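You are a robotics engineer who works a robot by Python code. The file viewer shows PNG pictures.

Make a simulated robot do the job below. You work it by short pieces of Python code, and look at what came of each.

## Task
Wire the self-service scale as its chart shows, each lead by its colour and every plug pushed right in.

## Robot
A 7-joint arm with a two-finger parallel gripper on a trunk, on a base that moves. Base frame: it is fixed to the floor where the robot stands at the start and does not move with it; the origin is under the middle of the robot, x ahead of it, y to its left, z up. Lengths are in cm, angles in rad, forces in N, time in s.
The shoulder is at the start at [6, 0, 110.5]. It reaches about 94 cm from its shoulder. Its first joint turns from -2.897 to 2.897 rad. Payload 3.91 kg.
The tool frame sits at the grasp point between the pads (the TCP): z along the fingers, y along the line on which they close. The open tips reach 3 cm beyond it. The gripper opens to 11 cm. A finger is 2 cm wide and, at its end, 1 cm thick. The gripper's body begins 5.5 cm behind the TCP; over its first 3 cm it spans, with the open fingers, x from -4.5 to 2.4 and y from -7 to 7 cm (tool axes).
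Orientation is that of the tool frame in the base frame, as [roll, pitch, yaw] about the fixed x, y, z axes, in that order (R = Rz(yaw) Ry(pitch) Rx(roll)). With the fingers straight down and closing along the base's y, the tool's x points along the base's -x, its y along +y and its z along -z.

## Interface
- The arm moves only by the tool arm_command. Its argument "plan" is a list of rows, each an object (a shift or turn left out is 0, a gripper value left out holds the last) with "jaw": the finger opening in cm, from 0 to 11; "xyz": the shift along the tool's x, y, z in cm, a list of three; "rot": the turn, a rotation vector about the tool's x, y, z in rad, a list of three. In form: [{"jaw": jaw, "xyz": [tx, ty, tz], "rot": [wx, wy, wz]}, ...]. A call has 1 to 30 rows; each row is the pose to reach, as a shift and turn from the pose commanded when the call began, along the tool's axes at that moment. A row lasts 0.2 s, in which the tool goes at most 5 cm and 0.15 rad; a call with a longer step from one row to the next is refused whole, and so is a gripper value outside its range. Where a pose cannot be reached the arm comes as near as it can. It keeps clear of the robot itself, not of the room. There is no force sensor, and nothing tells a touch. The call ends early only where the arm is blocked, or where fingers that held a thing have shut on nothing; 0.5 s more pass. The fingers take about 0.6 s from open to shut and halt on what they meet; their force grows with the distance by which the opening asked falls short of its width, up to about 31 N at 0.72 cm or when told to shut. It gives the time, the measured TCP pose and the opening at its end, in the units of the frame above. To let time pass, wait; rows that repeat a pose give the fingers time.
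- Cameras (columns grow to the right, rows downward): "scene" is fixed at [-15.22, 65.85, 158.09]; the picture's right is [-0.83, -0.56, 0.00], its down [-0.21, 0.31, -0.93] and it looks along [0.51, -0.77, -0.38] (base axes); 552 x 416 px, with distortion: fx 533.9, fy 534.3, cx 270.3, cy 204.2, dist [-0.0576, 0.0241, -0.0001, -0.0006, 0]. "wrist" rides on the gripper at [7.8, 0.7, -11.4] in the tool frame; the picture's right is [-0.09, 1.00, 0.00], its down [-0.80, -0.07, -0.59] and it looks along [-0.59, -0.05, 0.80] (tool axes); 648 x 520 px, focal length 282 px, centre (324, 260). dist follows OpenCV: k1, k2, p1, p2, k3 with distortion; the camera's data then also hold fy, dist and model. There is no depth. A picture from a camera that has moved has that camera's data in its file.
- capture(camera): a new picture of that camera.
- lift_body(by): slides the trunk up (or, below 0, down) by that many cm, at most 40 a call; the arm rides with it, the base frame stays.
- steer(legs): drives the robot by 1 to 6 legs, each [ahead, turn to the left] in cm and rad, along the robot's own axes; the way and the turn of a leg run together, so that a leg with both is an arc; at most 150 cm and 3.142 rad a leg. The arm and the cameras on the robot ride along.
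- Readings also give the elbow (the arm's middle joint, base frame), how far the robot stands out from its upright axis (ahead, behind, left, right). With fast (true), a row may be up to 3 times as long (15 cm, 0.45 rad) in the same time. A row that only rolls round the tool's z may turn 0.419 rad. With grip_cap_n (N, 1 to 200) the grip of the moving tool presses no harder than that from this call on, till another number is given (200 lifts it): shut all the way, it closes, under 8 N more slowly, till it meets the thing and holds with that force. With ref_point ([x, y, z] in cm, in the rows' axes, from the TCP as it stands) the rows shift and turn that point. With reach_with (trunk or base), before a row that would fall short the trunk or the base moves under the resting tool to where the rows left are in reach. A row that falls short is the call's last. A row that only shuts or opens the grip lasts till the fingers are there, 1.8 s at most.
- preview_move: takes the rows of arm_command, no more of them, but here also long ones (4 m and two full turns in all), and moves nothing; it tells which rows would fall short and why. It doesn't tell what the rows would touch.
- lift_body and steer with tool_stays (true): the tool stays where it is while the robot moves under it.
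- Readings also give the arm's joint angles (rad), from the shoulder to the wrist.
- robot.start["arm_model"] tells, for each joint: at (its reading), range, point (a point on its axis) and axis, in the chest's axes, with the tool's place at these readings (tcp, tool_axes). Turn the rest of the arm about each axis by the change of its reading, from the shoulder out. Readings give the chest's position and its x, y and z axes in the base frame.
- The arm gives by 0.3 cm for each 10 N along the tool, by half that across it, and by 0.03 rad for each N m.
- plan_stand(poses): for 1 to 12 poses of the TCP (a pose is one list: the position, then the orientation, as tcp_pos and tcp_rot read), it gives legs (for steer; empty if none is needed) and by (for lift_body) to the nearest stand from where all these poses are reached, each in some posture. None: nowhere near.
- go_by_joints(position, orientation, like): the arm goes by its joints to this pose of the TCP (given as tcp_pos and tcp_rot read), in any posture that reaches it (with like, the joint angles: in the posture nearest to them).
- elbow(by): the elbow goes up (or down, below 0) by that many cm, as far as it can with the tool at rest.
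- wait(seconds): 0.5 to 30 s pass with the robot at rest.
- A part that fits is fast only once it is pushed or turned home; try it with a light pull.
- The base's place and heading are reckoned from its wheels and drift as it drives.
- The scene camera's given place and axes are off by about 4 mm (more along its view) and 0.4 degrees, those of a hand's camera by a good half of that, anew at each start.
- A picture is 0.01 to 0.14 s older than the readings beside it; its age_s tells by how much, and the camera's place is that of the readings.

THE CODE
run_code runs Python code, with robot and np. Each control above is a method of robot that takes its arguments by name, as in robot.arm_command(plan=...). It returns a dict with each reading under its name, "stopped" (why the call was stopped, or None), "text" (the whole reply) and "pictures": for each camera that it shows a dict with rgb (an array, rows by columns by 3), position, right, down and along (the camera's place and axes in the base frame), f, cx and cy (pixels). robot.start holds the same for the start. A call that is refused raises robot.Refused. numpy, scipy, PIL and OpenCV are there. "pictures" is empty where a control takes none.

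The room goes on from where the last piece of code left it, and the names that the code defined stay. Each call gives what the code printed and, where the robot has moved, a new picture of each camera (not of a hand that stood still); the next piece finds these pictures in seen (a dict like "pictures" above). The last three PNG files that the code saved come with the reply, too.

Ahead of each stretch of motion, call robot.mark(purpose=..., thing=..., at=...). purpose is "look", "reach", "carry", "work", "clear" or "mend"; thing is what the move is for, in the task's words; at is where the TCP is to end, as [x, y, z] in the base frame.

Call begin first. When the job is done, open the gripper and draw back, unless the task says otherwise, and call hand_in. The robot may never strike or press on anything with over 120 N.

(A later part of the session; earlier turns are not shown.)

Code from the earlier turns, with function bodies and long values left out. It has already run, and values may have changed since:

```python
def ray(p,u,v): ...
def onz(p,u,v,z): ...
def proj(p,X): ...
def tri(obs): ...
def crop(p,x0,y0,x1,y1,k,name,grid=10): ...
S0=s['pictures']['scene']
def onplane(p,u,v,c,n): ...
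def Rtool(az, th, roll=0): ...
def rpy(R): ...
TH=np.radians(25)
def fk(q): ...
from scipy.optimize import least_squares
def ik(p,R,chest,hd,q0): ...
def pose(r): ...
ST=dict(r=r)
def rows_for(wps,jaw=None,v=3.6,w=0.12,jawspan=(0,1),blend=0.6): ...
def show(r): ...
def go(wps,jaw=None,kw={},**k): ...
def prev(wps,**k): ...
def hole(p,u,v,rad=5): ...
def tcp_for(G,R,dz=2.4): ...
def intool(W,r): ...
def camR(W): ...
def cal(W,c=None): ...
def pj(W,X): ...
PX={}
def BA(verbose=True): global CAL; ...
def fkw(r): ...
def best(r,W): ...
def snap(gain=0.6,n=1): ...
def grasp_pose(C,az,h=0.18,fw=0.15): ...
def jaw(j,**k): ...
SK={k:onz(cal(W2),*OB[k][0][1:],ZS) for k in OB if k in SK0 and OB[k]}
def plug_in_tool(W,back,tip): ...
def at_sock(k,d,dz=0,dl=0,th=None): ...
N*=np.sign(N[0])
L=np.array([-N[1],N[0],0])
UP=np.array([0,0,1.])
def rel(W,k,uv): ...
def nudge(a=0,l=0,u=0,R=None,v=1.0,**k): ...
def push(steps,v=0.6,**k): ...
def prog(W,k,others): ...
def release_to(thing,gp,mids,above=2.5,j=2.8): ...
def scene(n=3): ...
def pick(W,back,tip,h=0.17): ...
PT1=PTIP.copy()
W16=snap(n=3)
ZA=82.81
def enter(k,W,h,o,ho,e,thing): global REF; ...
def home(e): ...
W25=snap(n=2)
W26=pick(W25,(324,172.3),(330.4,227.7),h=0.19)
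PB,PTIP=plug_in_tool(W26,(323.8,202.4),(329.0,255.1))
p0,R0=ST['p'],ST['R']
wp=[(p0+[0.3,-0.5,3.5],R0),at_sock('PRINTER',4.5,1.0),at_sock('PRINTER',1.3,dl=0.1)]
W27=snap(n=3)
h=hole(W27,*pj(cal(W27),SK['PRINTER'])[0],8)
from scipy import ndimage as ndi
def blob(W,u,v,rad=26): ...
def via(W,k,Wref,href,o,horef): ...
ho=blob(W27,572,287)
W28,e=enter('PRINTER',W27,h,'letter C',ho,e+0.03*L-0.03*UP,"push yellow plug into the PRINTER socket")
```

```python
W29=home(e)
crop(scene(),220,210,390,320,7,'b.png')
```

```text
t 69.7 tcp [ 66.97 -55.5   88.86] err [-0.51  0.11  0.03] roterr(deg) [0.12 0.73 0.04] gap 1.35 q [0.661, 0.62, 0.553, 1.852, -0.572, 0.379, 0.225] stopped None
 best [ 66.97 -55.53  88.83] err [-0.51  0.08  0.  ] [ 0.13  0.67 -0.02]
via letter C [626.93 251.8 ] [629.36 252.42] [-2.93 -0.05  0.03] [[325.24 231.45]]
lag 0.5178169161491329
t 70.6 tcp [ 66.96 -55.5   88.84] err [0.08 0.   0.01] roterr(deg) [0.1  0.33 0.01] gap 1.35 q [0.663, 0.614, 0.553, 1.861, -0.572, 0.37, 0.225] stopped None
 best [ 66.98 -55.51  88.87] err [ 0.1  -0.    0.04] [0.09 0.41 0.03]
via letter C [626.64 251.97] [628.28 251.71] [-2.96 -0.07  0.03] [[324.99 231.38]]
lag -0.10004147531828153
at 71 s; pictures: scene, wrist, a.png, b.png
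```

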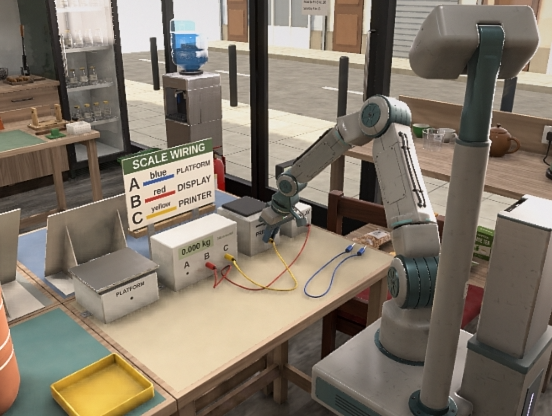

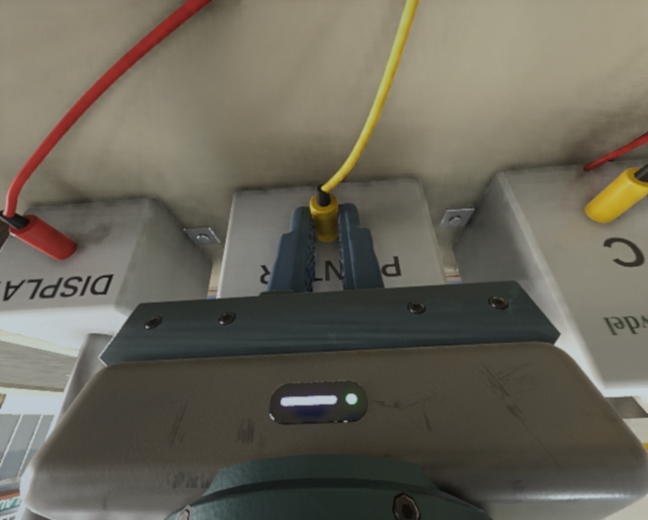

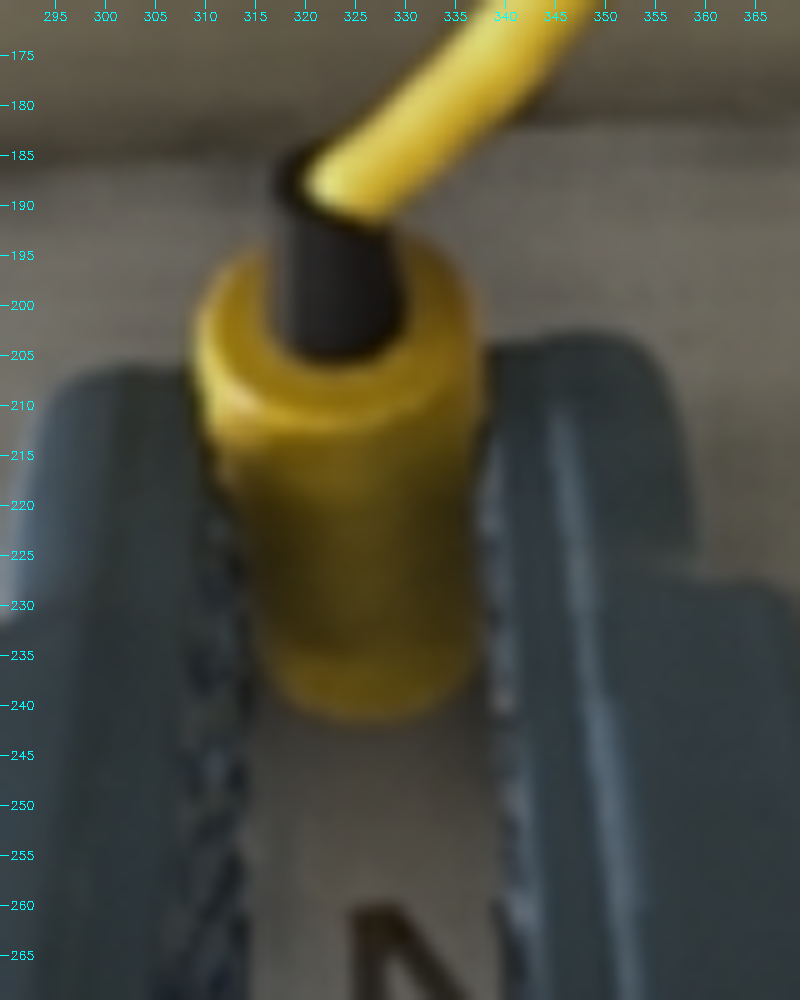

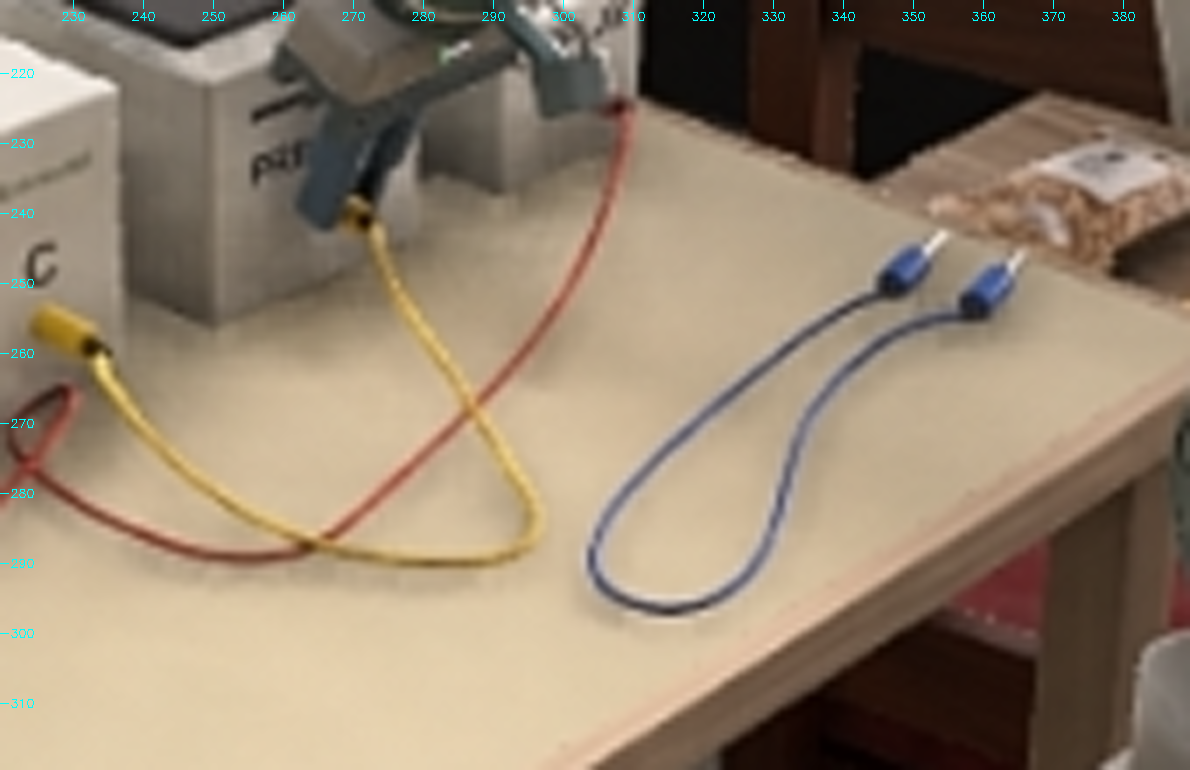

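```python
C=(PX['b1back']+PX['b1front'])/2;d=PX['b1tip']-PX['b1back'];az=np.arctan2(d[1],d[0]);print(C,np.degrees(az))
gp=grasp_pose(C,az,h=0.16)
mids=[(np.array([56,-62,94.]),Rtool(np.radians(-48),TH))]
prev(mids+[gp])
r=release_to("blue lead's first plug",gp,mids)
W30=snap(n=2);crop(W30,270,130,390,250,8,'a.png')
```

```text
[ 47.53 -70.36  82.81] -86.89569651529949
every row is in reach
t 71.2 tcp [ 66.97 -55.43  88.84] err [0.09 0.07 0.01] roterr(deg) [0.26 0.01 0.16] gap 2.88 q [0.667, 0.614, 0.555, 1.864, -0.571, 0.36, 0.225] stopped None
t 74.6 tcp [ 47.51 -69.36  87.69] err [ 0.04 -0.11 -0.17] roterr(deg) [-0.04  0.03  0.45] gap 2.88 q [0.41, 0.452, -0.105, 2.089, -0.754, 0.4, 1.499] stopped None
 best [ 47.58 -69.39  87.73] err [ 0.11 -0.14 -0.13] [ 0.01 -0.02  0.39]
at 75 s; pictures: scene, wrist, a.png
```

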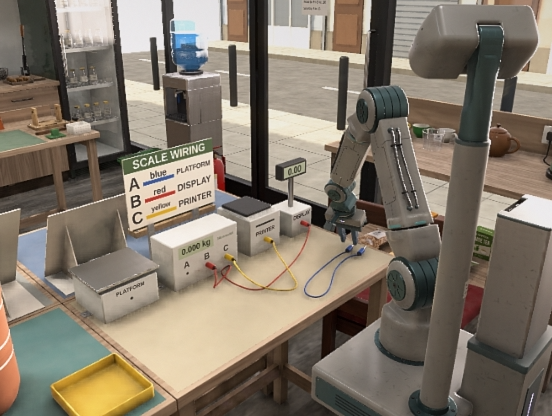

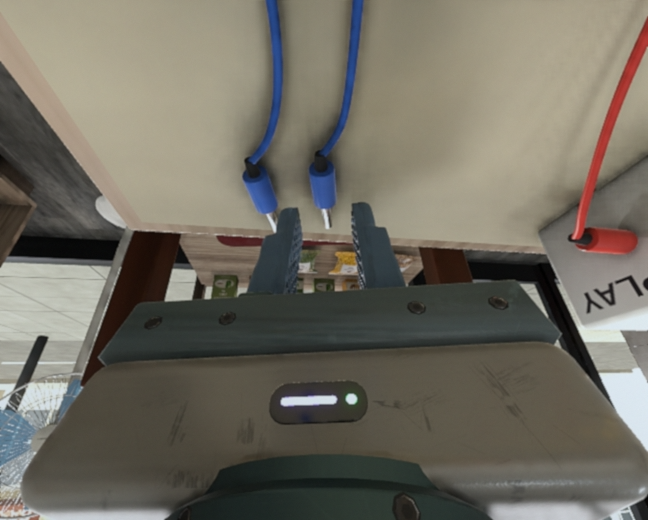

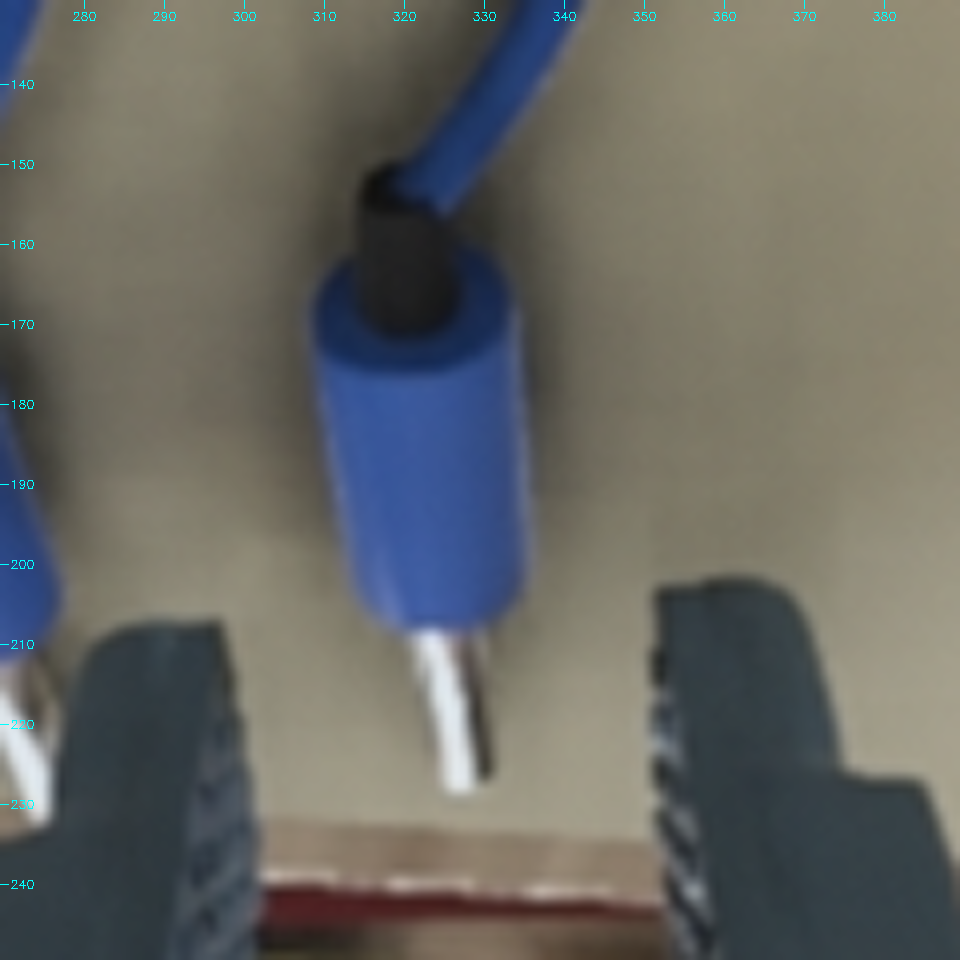

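```python
pr=pj(cal(W30),[PX['b1back'],PX['b1tip']]);print(pr)
ob=np.array([(321.2,168.2),(327.6,225.6)]);ob[:,1]=0.5*(ob[:,1]+pr[:,1])
W31=pick(W30,ob[0],ob[1],h=0.22)
```

```text
[[320.51 170.32]
 [326.6  228.41]]
len 5.604754011536022
[ 47.6  -70.31  82.81] -86.51924945575054
t 75.6 tcp [ 47.59 -69.24  85.23] err [ 0.05 -0.05 -0.08] roterr(deg) [-0.04  0.03  0.07] gap 2.88 q [0.36, 0.504, -0.162, 2.105, -0.803, 0.337, 1.573] stopped None
t 76.1 tcp [ 47.59 -69.23  85.21] err [ 0.05 -0.04 -0.1 ] roterr(deg) [-0.04  0.03  0.07] gap 1.36 q [0.358, 0.504, -0.162, 2.105, -0.803, 0.337, 1.573] stopped None
 best [ 47.61 -69.15  85.33] err [0.08 0.04 0.02] [-0.    0.    0.05]
at 76 s; pictures: scene, wrist, a.png
```

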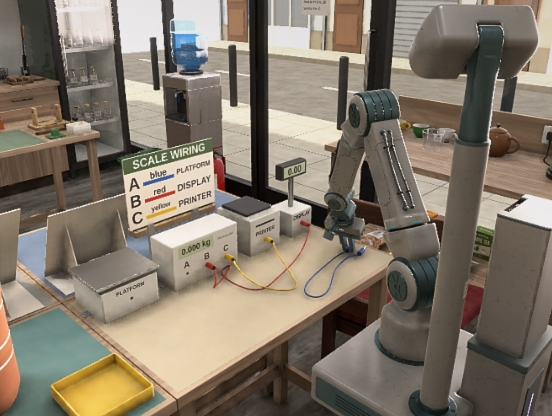

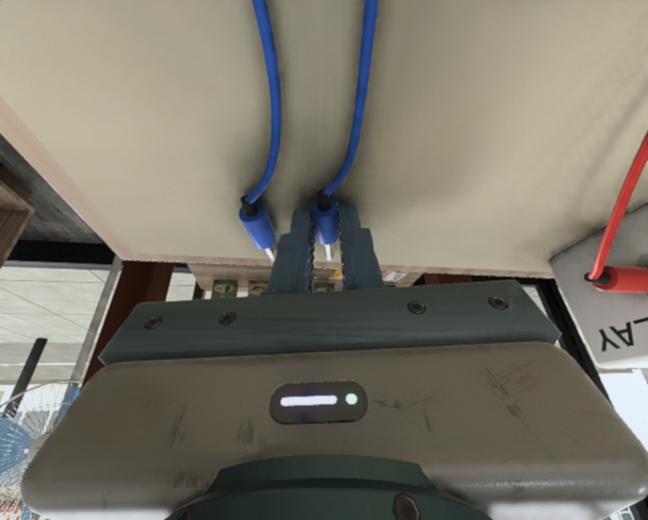

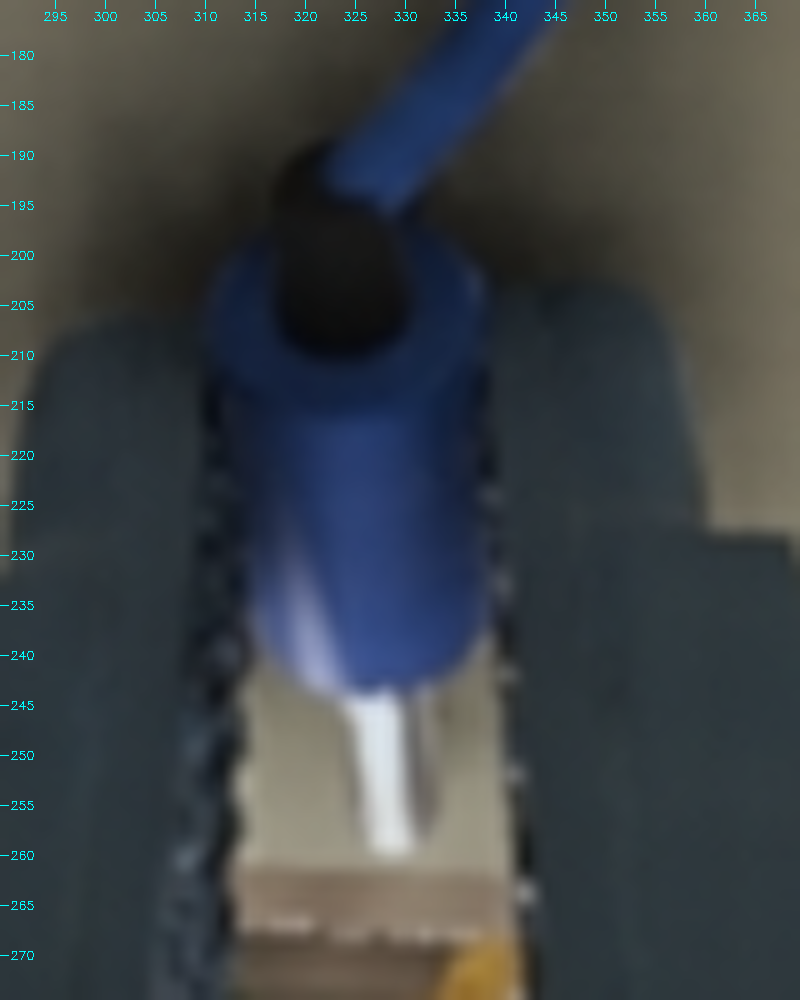

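```python
PB,PTIP=plug_in_tool(W31,(324,205.8),(329.1,257.4));print(PB,PTIP,PT1,np.linalg.norm(PB-PTIP))
SK['PLATFORM']=SK['A']+17.5*L;print(SK['PLATFORM'])
p0,R0=ST['p'],ST['R']
wp=[(p0+[1,0.5,4],R0),(np.array([55,-52,92.5]),Rtool(np.radians(-55),TH)),(np.array([59,-28,92.]),Rtool(np.radians(-25),TH)),at_sock('PLATFORM',5.5,0.6),at_sock('PLATFORM',2.0)]
prev(wp+[at_sock('PLATFORM',-3.4)])
robot.mark(purpose="carry",thing="blue lead's first plug to the PLATFORM socket",at=at_sock('PLATFORM',-2.9)[0].tolist())
r=go(wp,v=2.6)
W32=snap(n=3);crop(W32,290,185,370,285,10,'a.png',5)
h=hole(W32,*pj(cal(W32),SK['PLATFORM'])[0],8);print(h);e=rel(W32,'PLATFORM',h)
crop(scene(),120,220,390,370,5,'b.png')
```

```text
[1.32 0.03 2.16] [-3.78 -0.04  4.54] [-3.67 -0.02  4.51] 5.62885748601864
[77.4  -9.17 86.19]
every row is in reach
t 82.4 tcp [70.49 -7.83 88.78] err [0.32 0.03 0.07] roterr(deg) [ 0.05 -0.16 -0.09] gap 1.36 q [-0.398, 0.719, 0.44, 1.621, -0.935, 0.707, 1.374] stopped None
 best [70.49 -7.74 88.84] err [0.32 0.12 0.13] [ 0.17 -0.14 -0.1 ]
(np.float64(328.16021505376347), np.float64(267.12996415770607))
hole-tip (ahead,left,up) [ 1.7  -0.17 -0.11] hole [77.4  -9.18 86.22]
at 82 s; pictures: scene, wrist, a.png, b.png
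```

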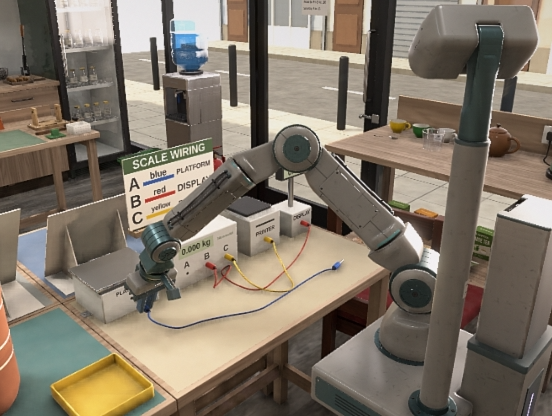

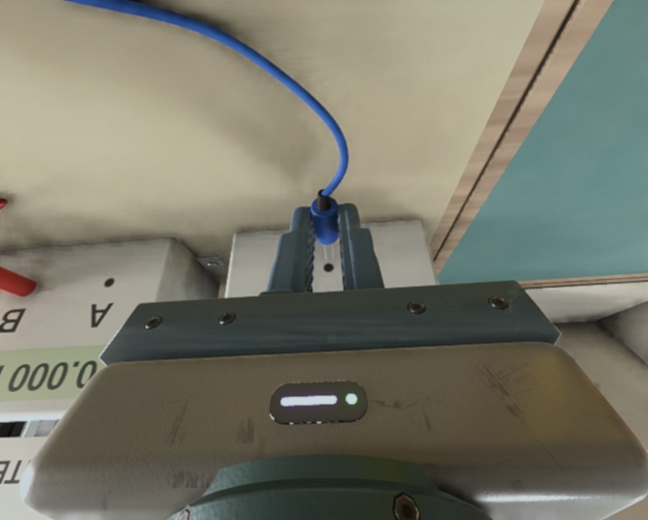

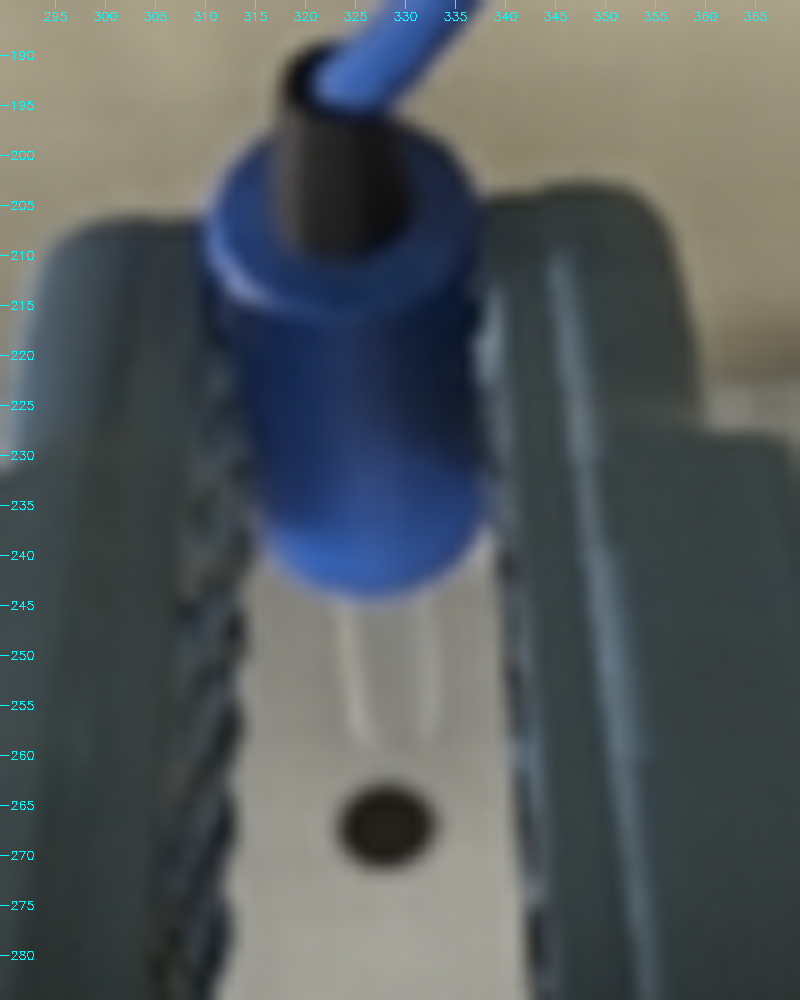

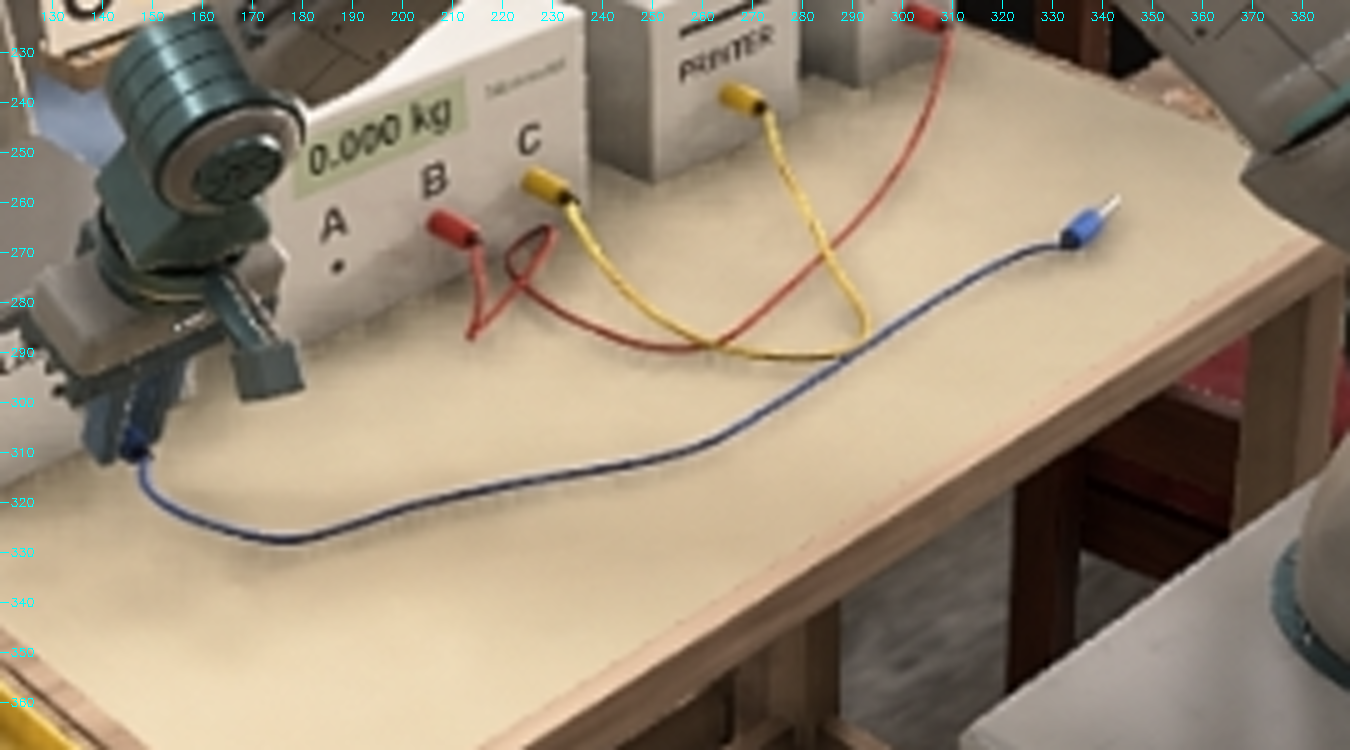

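```python
ho=blob(W32,109,282);print(ho,pj(cal(W32),SK['A']))
W33,e=enter('PLATFORM',W32,h,'A',ho,e+0.02*L,"push blue plug into the PLATFORM socket")
```

```text
(np.float64(108.86722613517158), np.float64(282.1059493481192)) [[108.17 281.82]]
t 83.3 tcp [71.29 -8.09 88.52] err [-0.13  0.04 -0.16] roterr(deg) [-0.05 -0.08 -0.08] gap 1.36 q [-0.389, 0.733, 0.436, 1.602, -0.934, 0.705, 1.356] stopped None
 best [71.32 -8.15 88.57] err [-0.1  -0.02 -0.11] [ 0.02 -0.13 -0.09]
via A [103.56 279.4 ] [102.41 280.24] [0.81 0.16 0.09] [[331.98 263.7 ]]
t 84.4 tcp [72.86 -8.39 88.77] err [-0.11 -0.12  0.07] roterr(deg) [ 0.04 -0.02  0.19] gap 1.36 q [-0.375, 0.759, 0.443, 1.546, -0.918, 0.721, 1.307] stopped None
 best [72.97 -8.41 88.77] err [-0.01 -0.14  0.07] [ 0.1  -0.06  0.14]
via A [ 85.78 268.46] [ 84.02 268.05] [-0.86  0.18 -0.  ] [[331.07 251.06]]
at 84 s; pictures: scene, wrist, a.png
```

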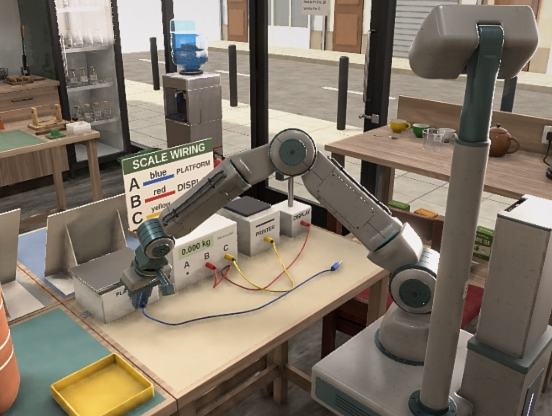

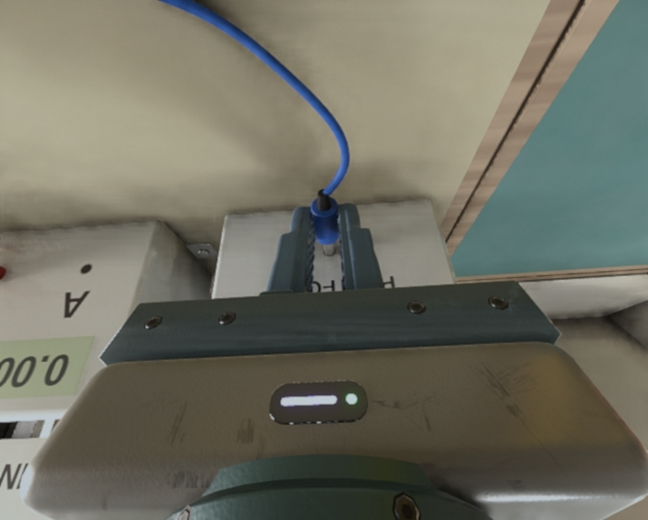

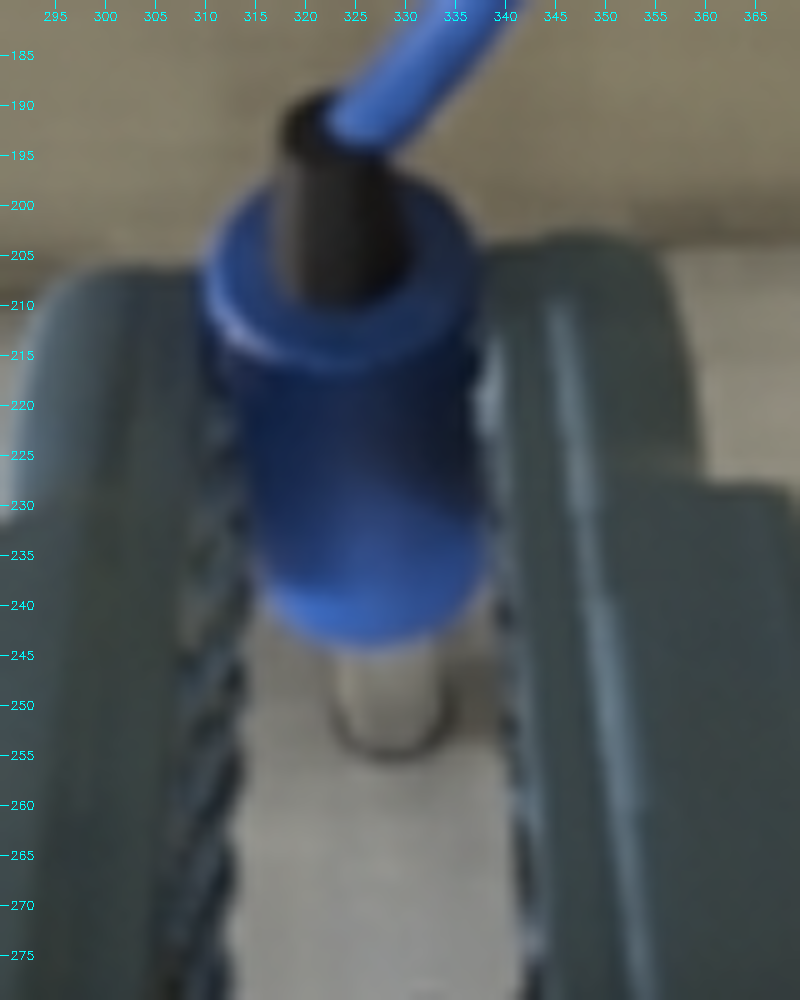

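```python
def home(e,l=0):
    push([(3.48+e@N,l,0)],v=0.5)
    W=snap(gain=0,n=3);crop(W,290,170,370,270,10,'a.png',5)
    e=via(W,*REF);lag=(ST['p']-W['tp'])@N;print('lag',lag)
    if e@N<-2.8 and 0.35<lag<0.7:
        push([(-0.61,0,0)],v=0.3)
        W=snap(gain=0,n=3);e=via(W,*REF);print('lag',(ST['p']-W['tp'])@N)
    return W
W34=home(e,0.06)
crop(scene(),280,230,380,310,10,'b.png')
```

```text
t 86.2 tcp [75.01 -8.67 88.76] err [-0.55  0.08  0.01] roterr(deg) [-0.15  0.85 -0.02] gap 1.36 q [-0.361, 0.81, 0.456, 1.45, -0.887, 0.766, 1.232] stopped None
 best [75.   -8.63 88.81] err [-0.56  0.12  0.07] [-0.17  0.75 -0.04]
via A [ 60.41 252.51] [ 57.89 252.94] [-2.87  0.09 -0.04] [[327.69 233.81]]
lag 0.570521809771865
t 87.2 tcp [74.99 -8.68 88.73] err [ 0.03 -0.04 -0.02] roterr(deg) [-0.24  0.34 -0.08] gap 1.36 q [-0.367, 0.803, 0.449, 1.463, -0.894, 0.754, 1.244] stopped None
 best [74.92 -8.64 88.74] err [-0.04  0.01 -0.01] [-0.12  0.34 -0.05]
via A [ 60.13 253.12] [ 58.36 254.66] [-2.81  0.01 -0.09] [[326.49 234.  ]]
lag 0.03836713966628163
at 87 s; pictures: scene, wrist, a.png, b.png
```

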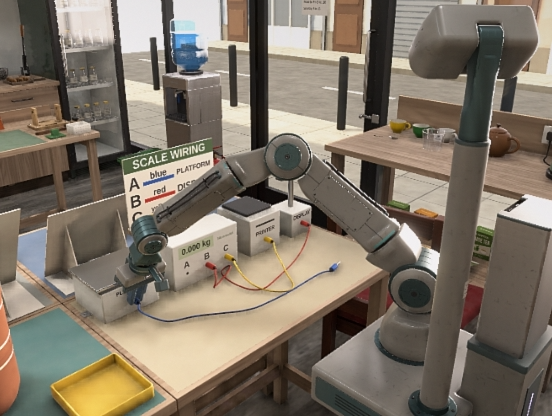

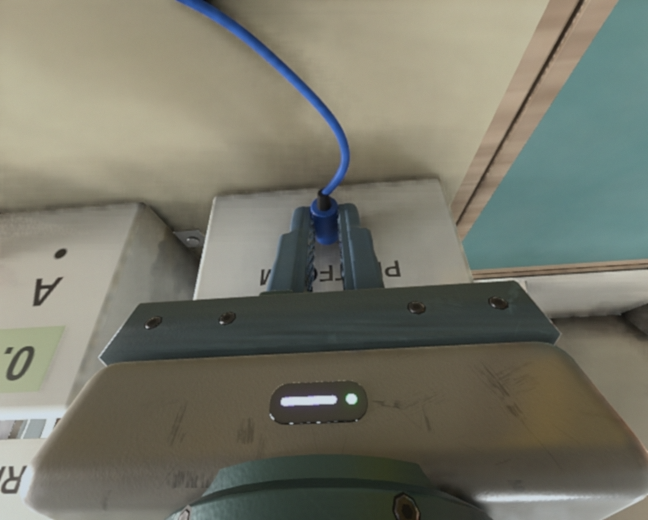

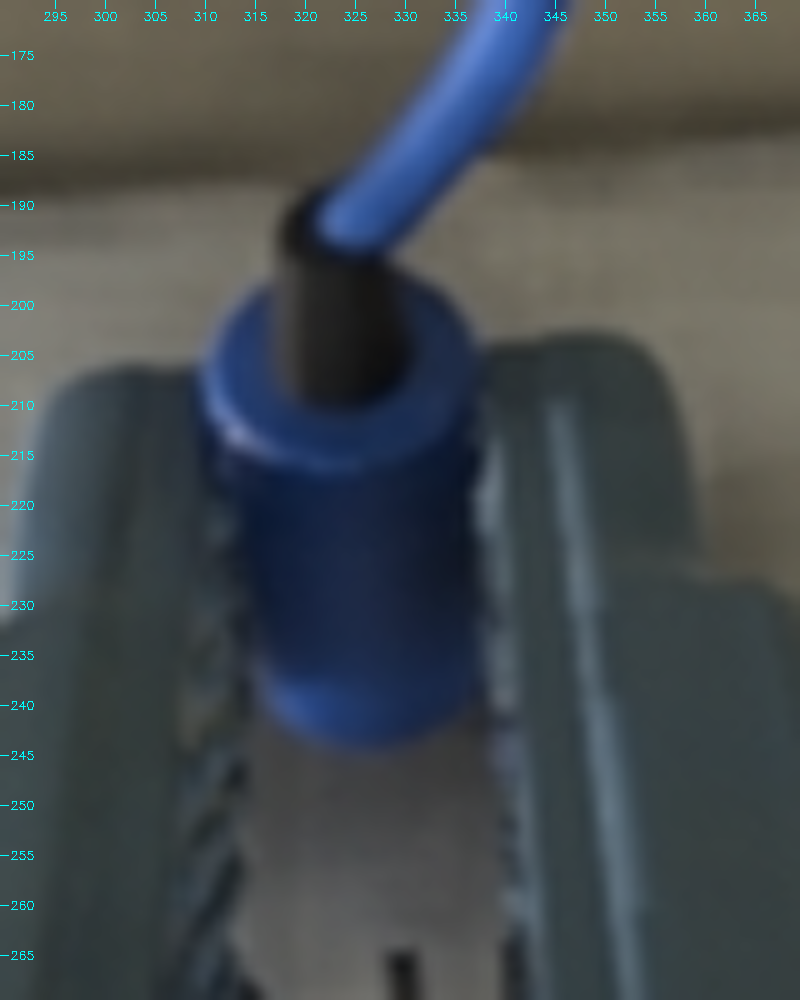

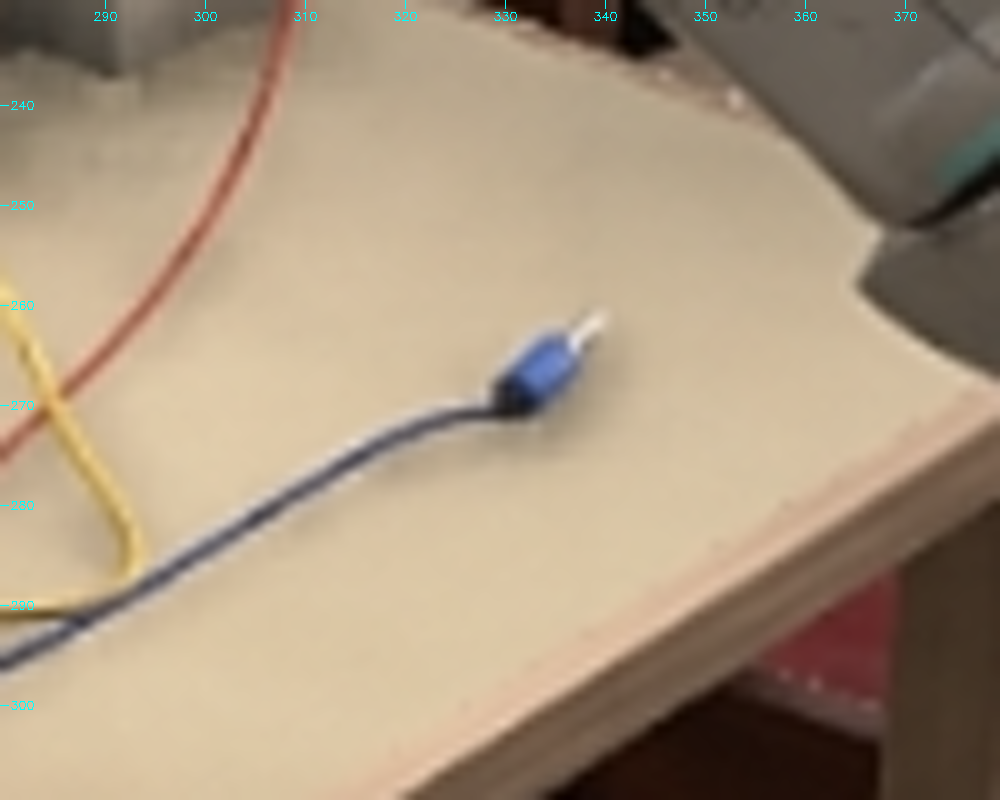

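```python
off=(PX['b2back']+PX['b2front'])/2-onz(S0,360,251.3,ZA);print(off)
C=onz(S0,333.6,266.7,ZA)+off;d=onz(S0,339.7,261,ZA)-onz(S0,330,270,ZA);az=np.arctan2(d[1],d[0]);print(C,np.degrees(az))
gp=grasp_pose(C,az,h=0.16)
mids=[(np.array([58,-32,94.]),Rtool(np.radians(-48),TH))]
prev(mids+[gp])
r=release_to("blue lead's second plug",gp,mids)
W35=snap(n=2);crop(W35,270,130,390,250,8,'a.png')
crop(scene(),100,220,280,330,7,'b.png')
```

```text
[ 0.68 -0.05 -0.01]
[ 45.88 -57.52  82.8 ] -88.66433965440912
every row is in reach
t 87.8 tcp [74.89 -8.74 88.65] err [-0.07 -0.1  -0.1 ] roterr(deg) [-0.25  0.29 -0.08] gap 2.74 q [-0.368, 0.803, 0.445, 1.464, -0.897, 0.75, 1.25] stopped None
t 92.0 tcp [ 45.81 -56.37  88.05] err [-0.05  0.03  0.19] roterr(deg) [ 0.01  0.5  -0.01] gap 2.74 q [0.161, 0.304, -0.075, 2.342, -0.911, 0.483, 1.948] stopped None
 best [ 45.79 -56.35  88.04] err [-0.07  0.05  0.18] [-0.07  0.54 -0.07]
at 92 s; pictures: scene, wrist, a.png, b.png
```

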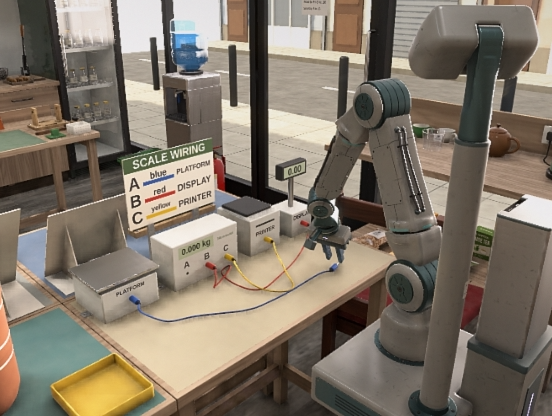

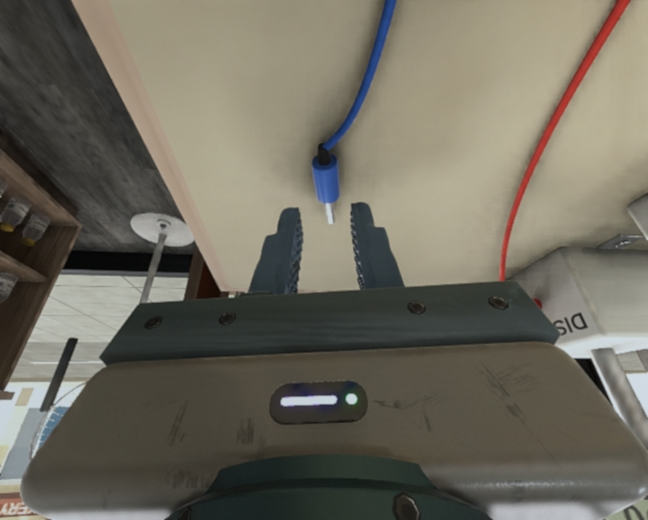

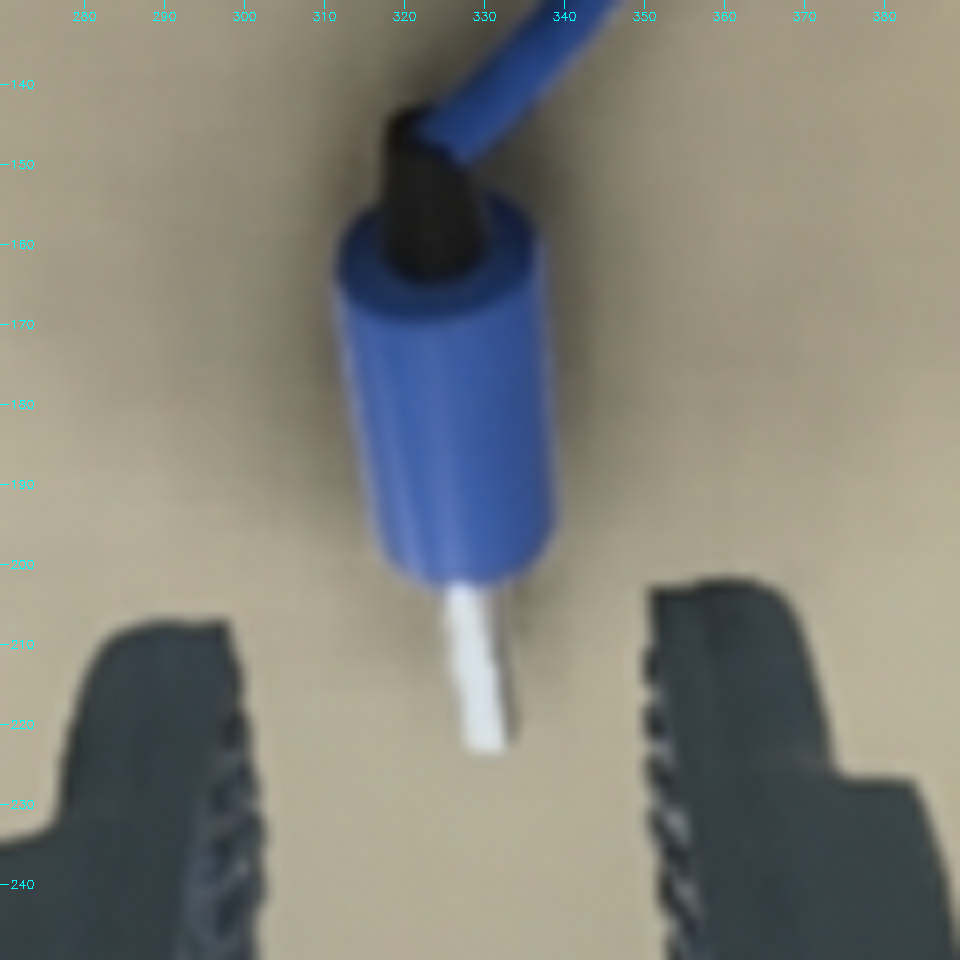

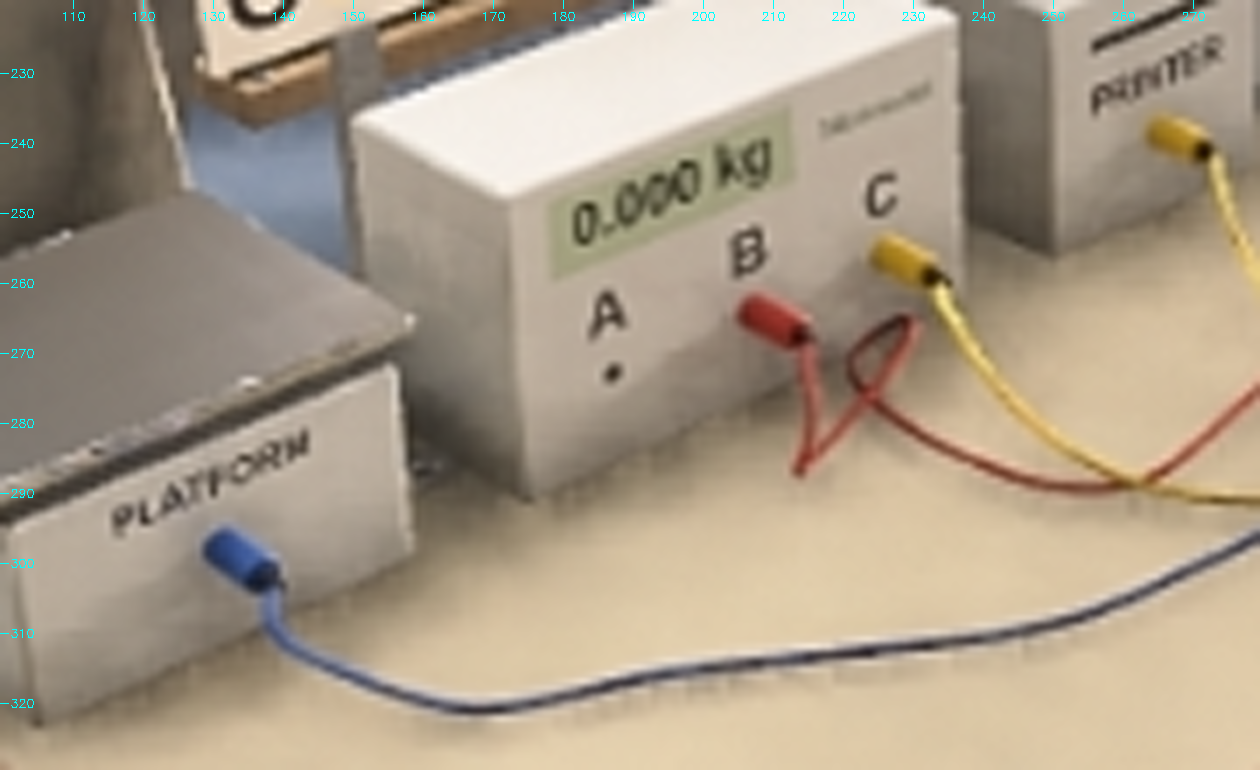

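```python
W36=pick(W35,(324.3,161.2),(330.6,220.6),h=0.21)
```

```text
len 5.548263885434801
[ 45.94 -57.    82.81] -88.25847364944171
t 93.0 tcp [ 45.76 -55.96  85.26] err [-0.15 -0.08 -0.06] roterr(deg) [-0.26 -0.09 -0.03] gap 2.74 q [0.098, 0.37, -0.136, 2.367, -1.042, 0.405, 2.108] stopped None
t 93.6 tcp [ 45.75 -55.96  85.28] err [-0.16 -0.08 -0.04] roterr(deg) [-0.26 -0.09 -0.03] gap 1.36 q [0.098, 0.37, -0.136, 2.367, -1.042, 0.405, 2.108] stopped None
 best [ 45.81 -55.94  85.39] err [-0.1  -0.06  0.07] [-0.27 -0.1  -0.06]
at 94 s; pictures: scene, wrist, a.png
```

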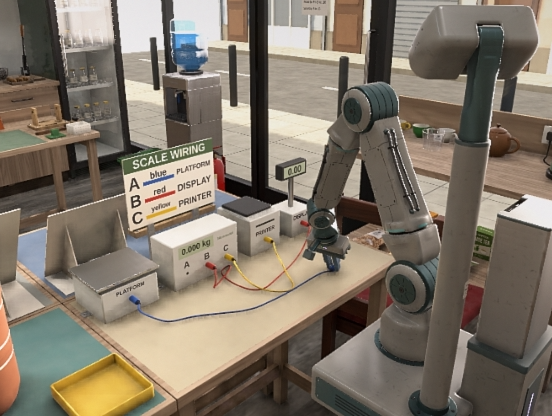

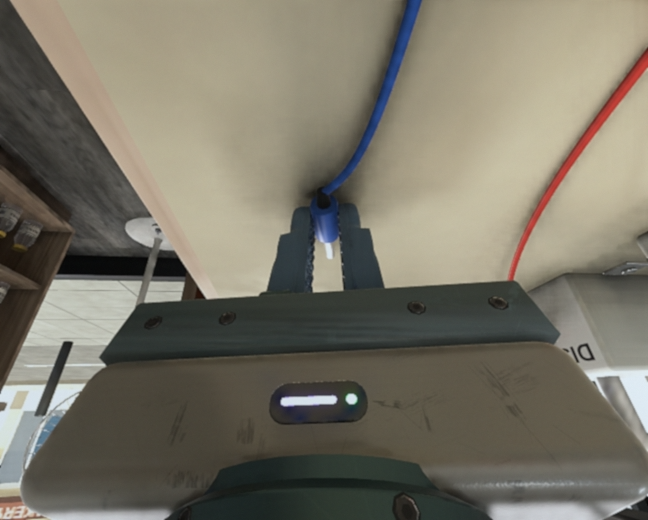

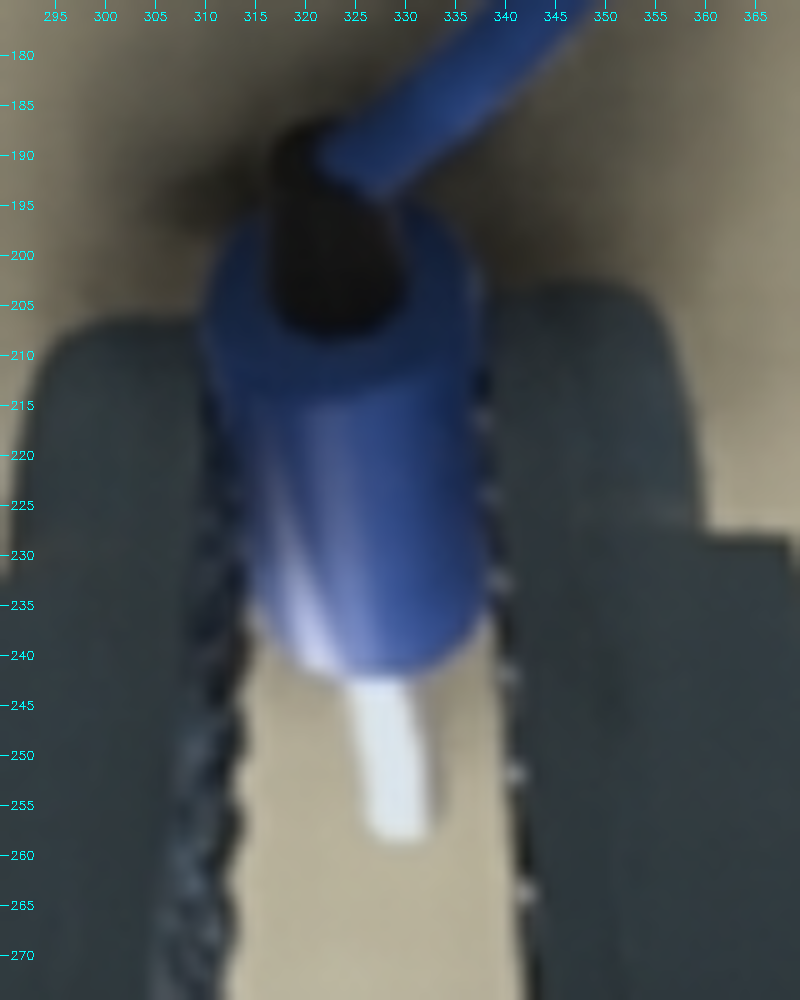

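```python
PB,PTIP=plug_in_tool(W36,(323.7,204),(329.1,255.8));print(PB,PTIP,PT1,np.linalg.norm(PB-PTIP))
p0,R0=ST['p'],ST['R']
wp=[(p0+[1,0.5,3.5],R0),(np.array([56,-45,91.5]),Rtool(np.radians(-48),TH)),at_sock('A',5,1.2,dl=-0.5),at_sock('A',1.5)]
robot.mark(purpose="carry",thing="blue lead's second plug to socket A",at=at_sock('A',-2.9)[0].tolist())
r=go(wp,v=2.4)
W37=snap(n=3);crop(W37,290,185,370,285,10,'a.png',5)
h=hole(W37,*pj(cal(W37),SK['A'])[0],8);print(h);e=rel(W37,'A',h)
```

```text
[1.41 0.02 2.19] [-3.68 -0.03  4.59] [-3.67 -0.02  4.51] 5.628480831318056
t 97.9 tcp [ 67.78 -25.2   88.99] err [0.08 0.   0.19] roterr(deg) [-0.09 -0.02 -0.11] gap 1.36 q [-0.07, 0.529, 0.414, 1.957, -0.96, 0.449, 1.215] stopped None
 best [ 67.76 -25.21  89.  ] err [ 0.06 -0.01  0.2 ] [-0.08 -0.02 -0.22]
(np.float64(332.32412101390025), np.float64(262.32159534841463))
hole-tip (ahead,left,up) [ 1.44  0.16 -0.23] hole [ 74.39 -26.27  86.16]
at 98 s; pictures: scene, wrist, a.png
```

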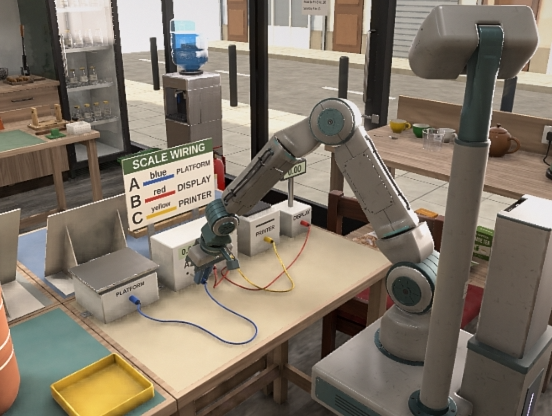

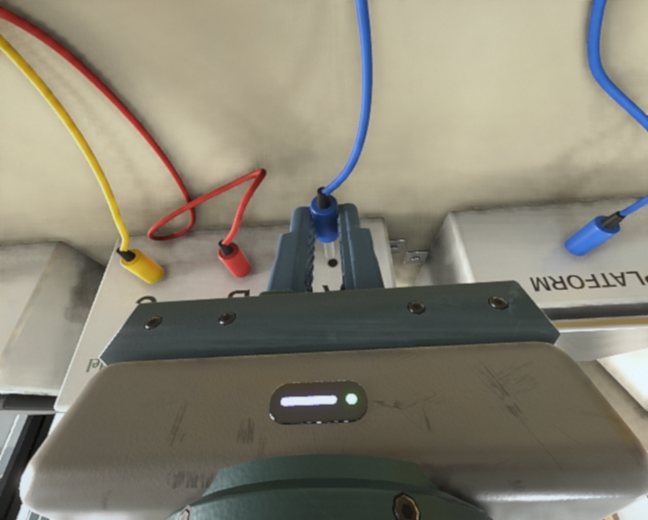

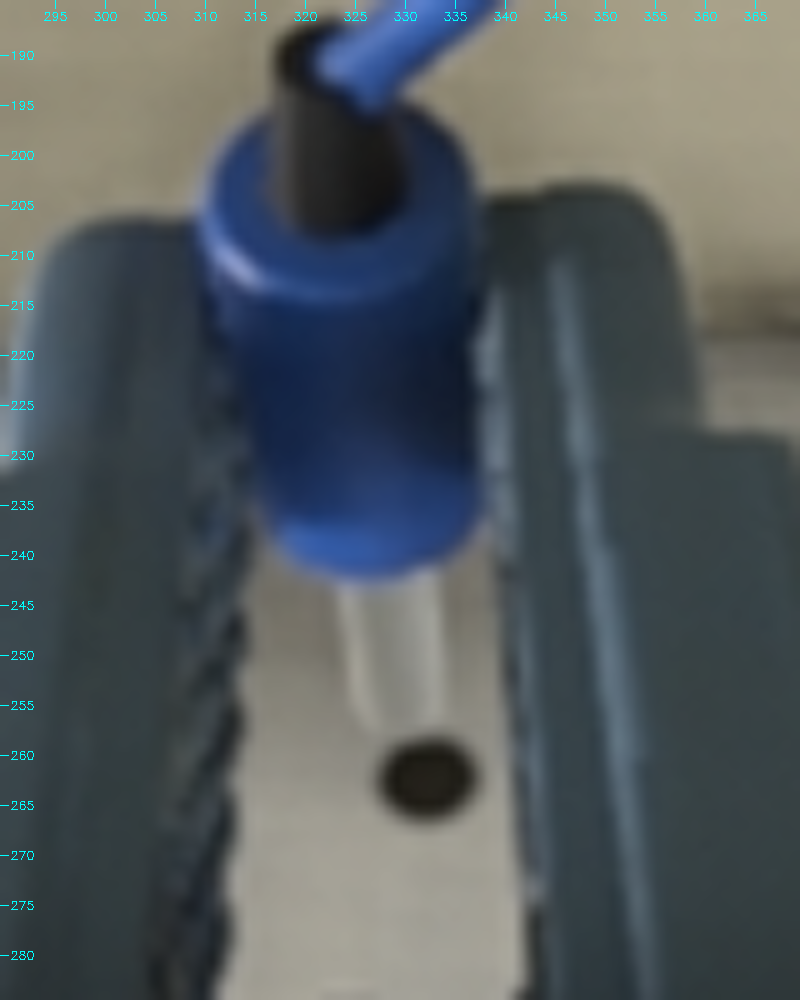

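```python
robot.mark(purpose="work",thing="push blue plug into socket A",at=at_sock('A',-2.9)[0].tolist())
r=push([(0.8,0.16,-0.22)])
W38=snap(n=3);crop(W38,300,225,360,285,14,'a.png',5)
def holefit(W,u,v):
    g=W['rgb'].astype(float).mean(2);yy,xx=np.mgrid[260:270,320:340];a=g[260:270,320:340]
    def f(x):
        d=np.sqrt(((xx-x[0])/5.15)**2+((yy-x[1])/4.6)**2);return (x[2]+(x[3]-x[2])/(1+np.exp(-(d-1)*10))-a).ravel()
    return least_squares(f,[u,v,30,150]).x[:2]
print('check',holefit(W16,331,260))
hh=holefit(W38,330,260);print(hh);e=rel(W38,'A',hh)
```

```text
t 98.8 tcp [ 68.53 -25.12  88.63] err [-0.02  0.07 -0.07] roterr(deg) [-0.09 -0.   -0.12] gap 1.36 q [-0.075, 0.55, 0.407, 1.934, -0.963, 0.452, 1.213] stopped None
 best [ 68.48 -25.17  88.62] err [-0.08  0.02 -0.08] [-0.03 -0.01 -0.19]
check [331.76 260.83]
[328.66 262.7 ]
hole-tip (ahead,left,up) [ 0.74 -0.09  0.15] hole [ 74.37 -26.36  86.17]
at 99 s; pictures: scene, wrist, a.png
```

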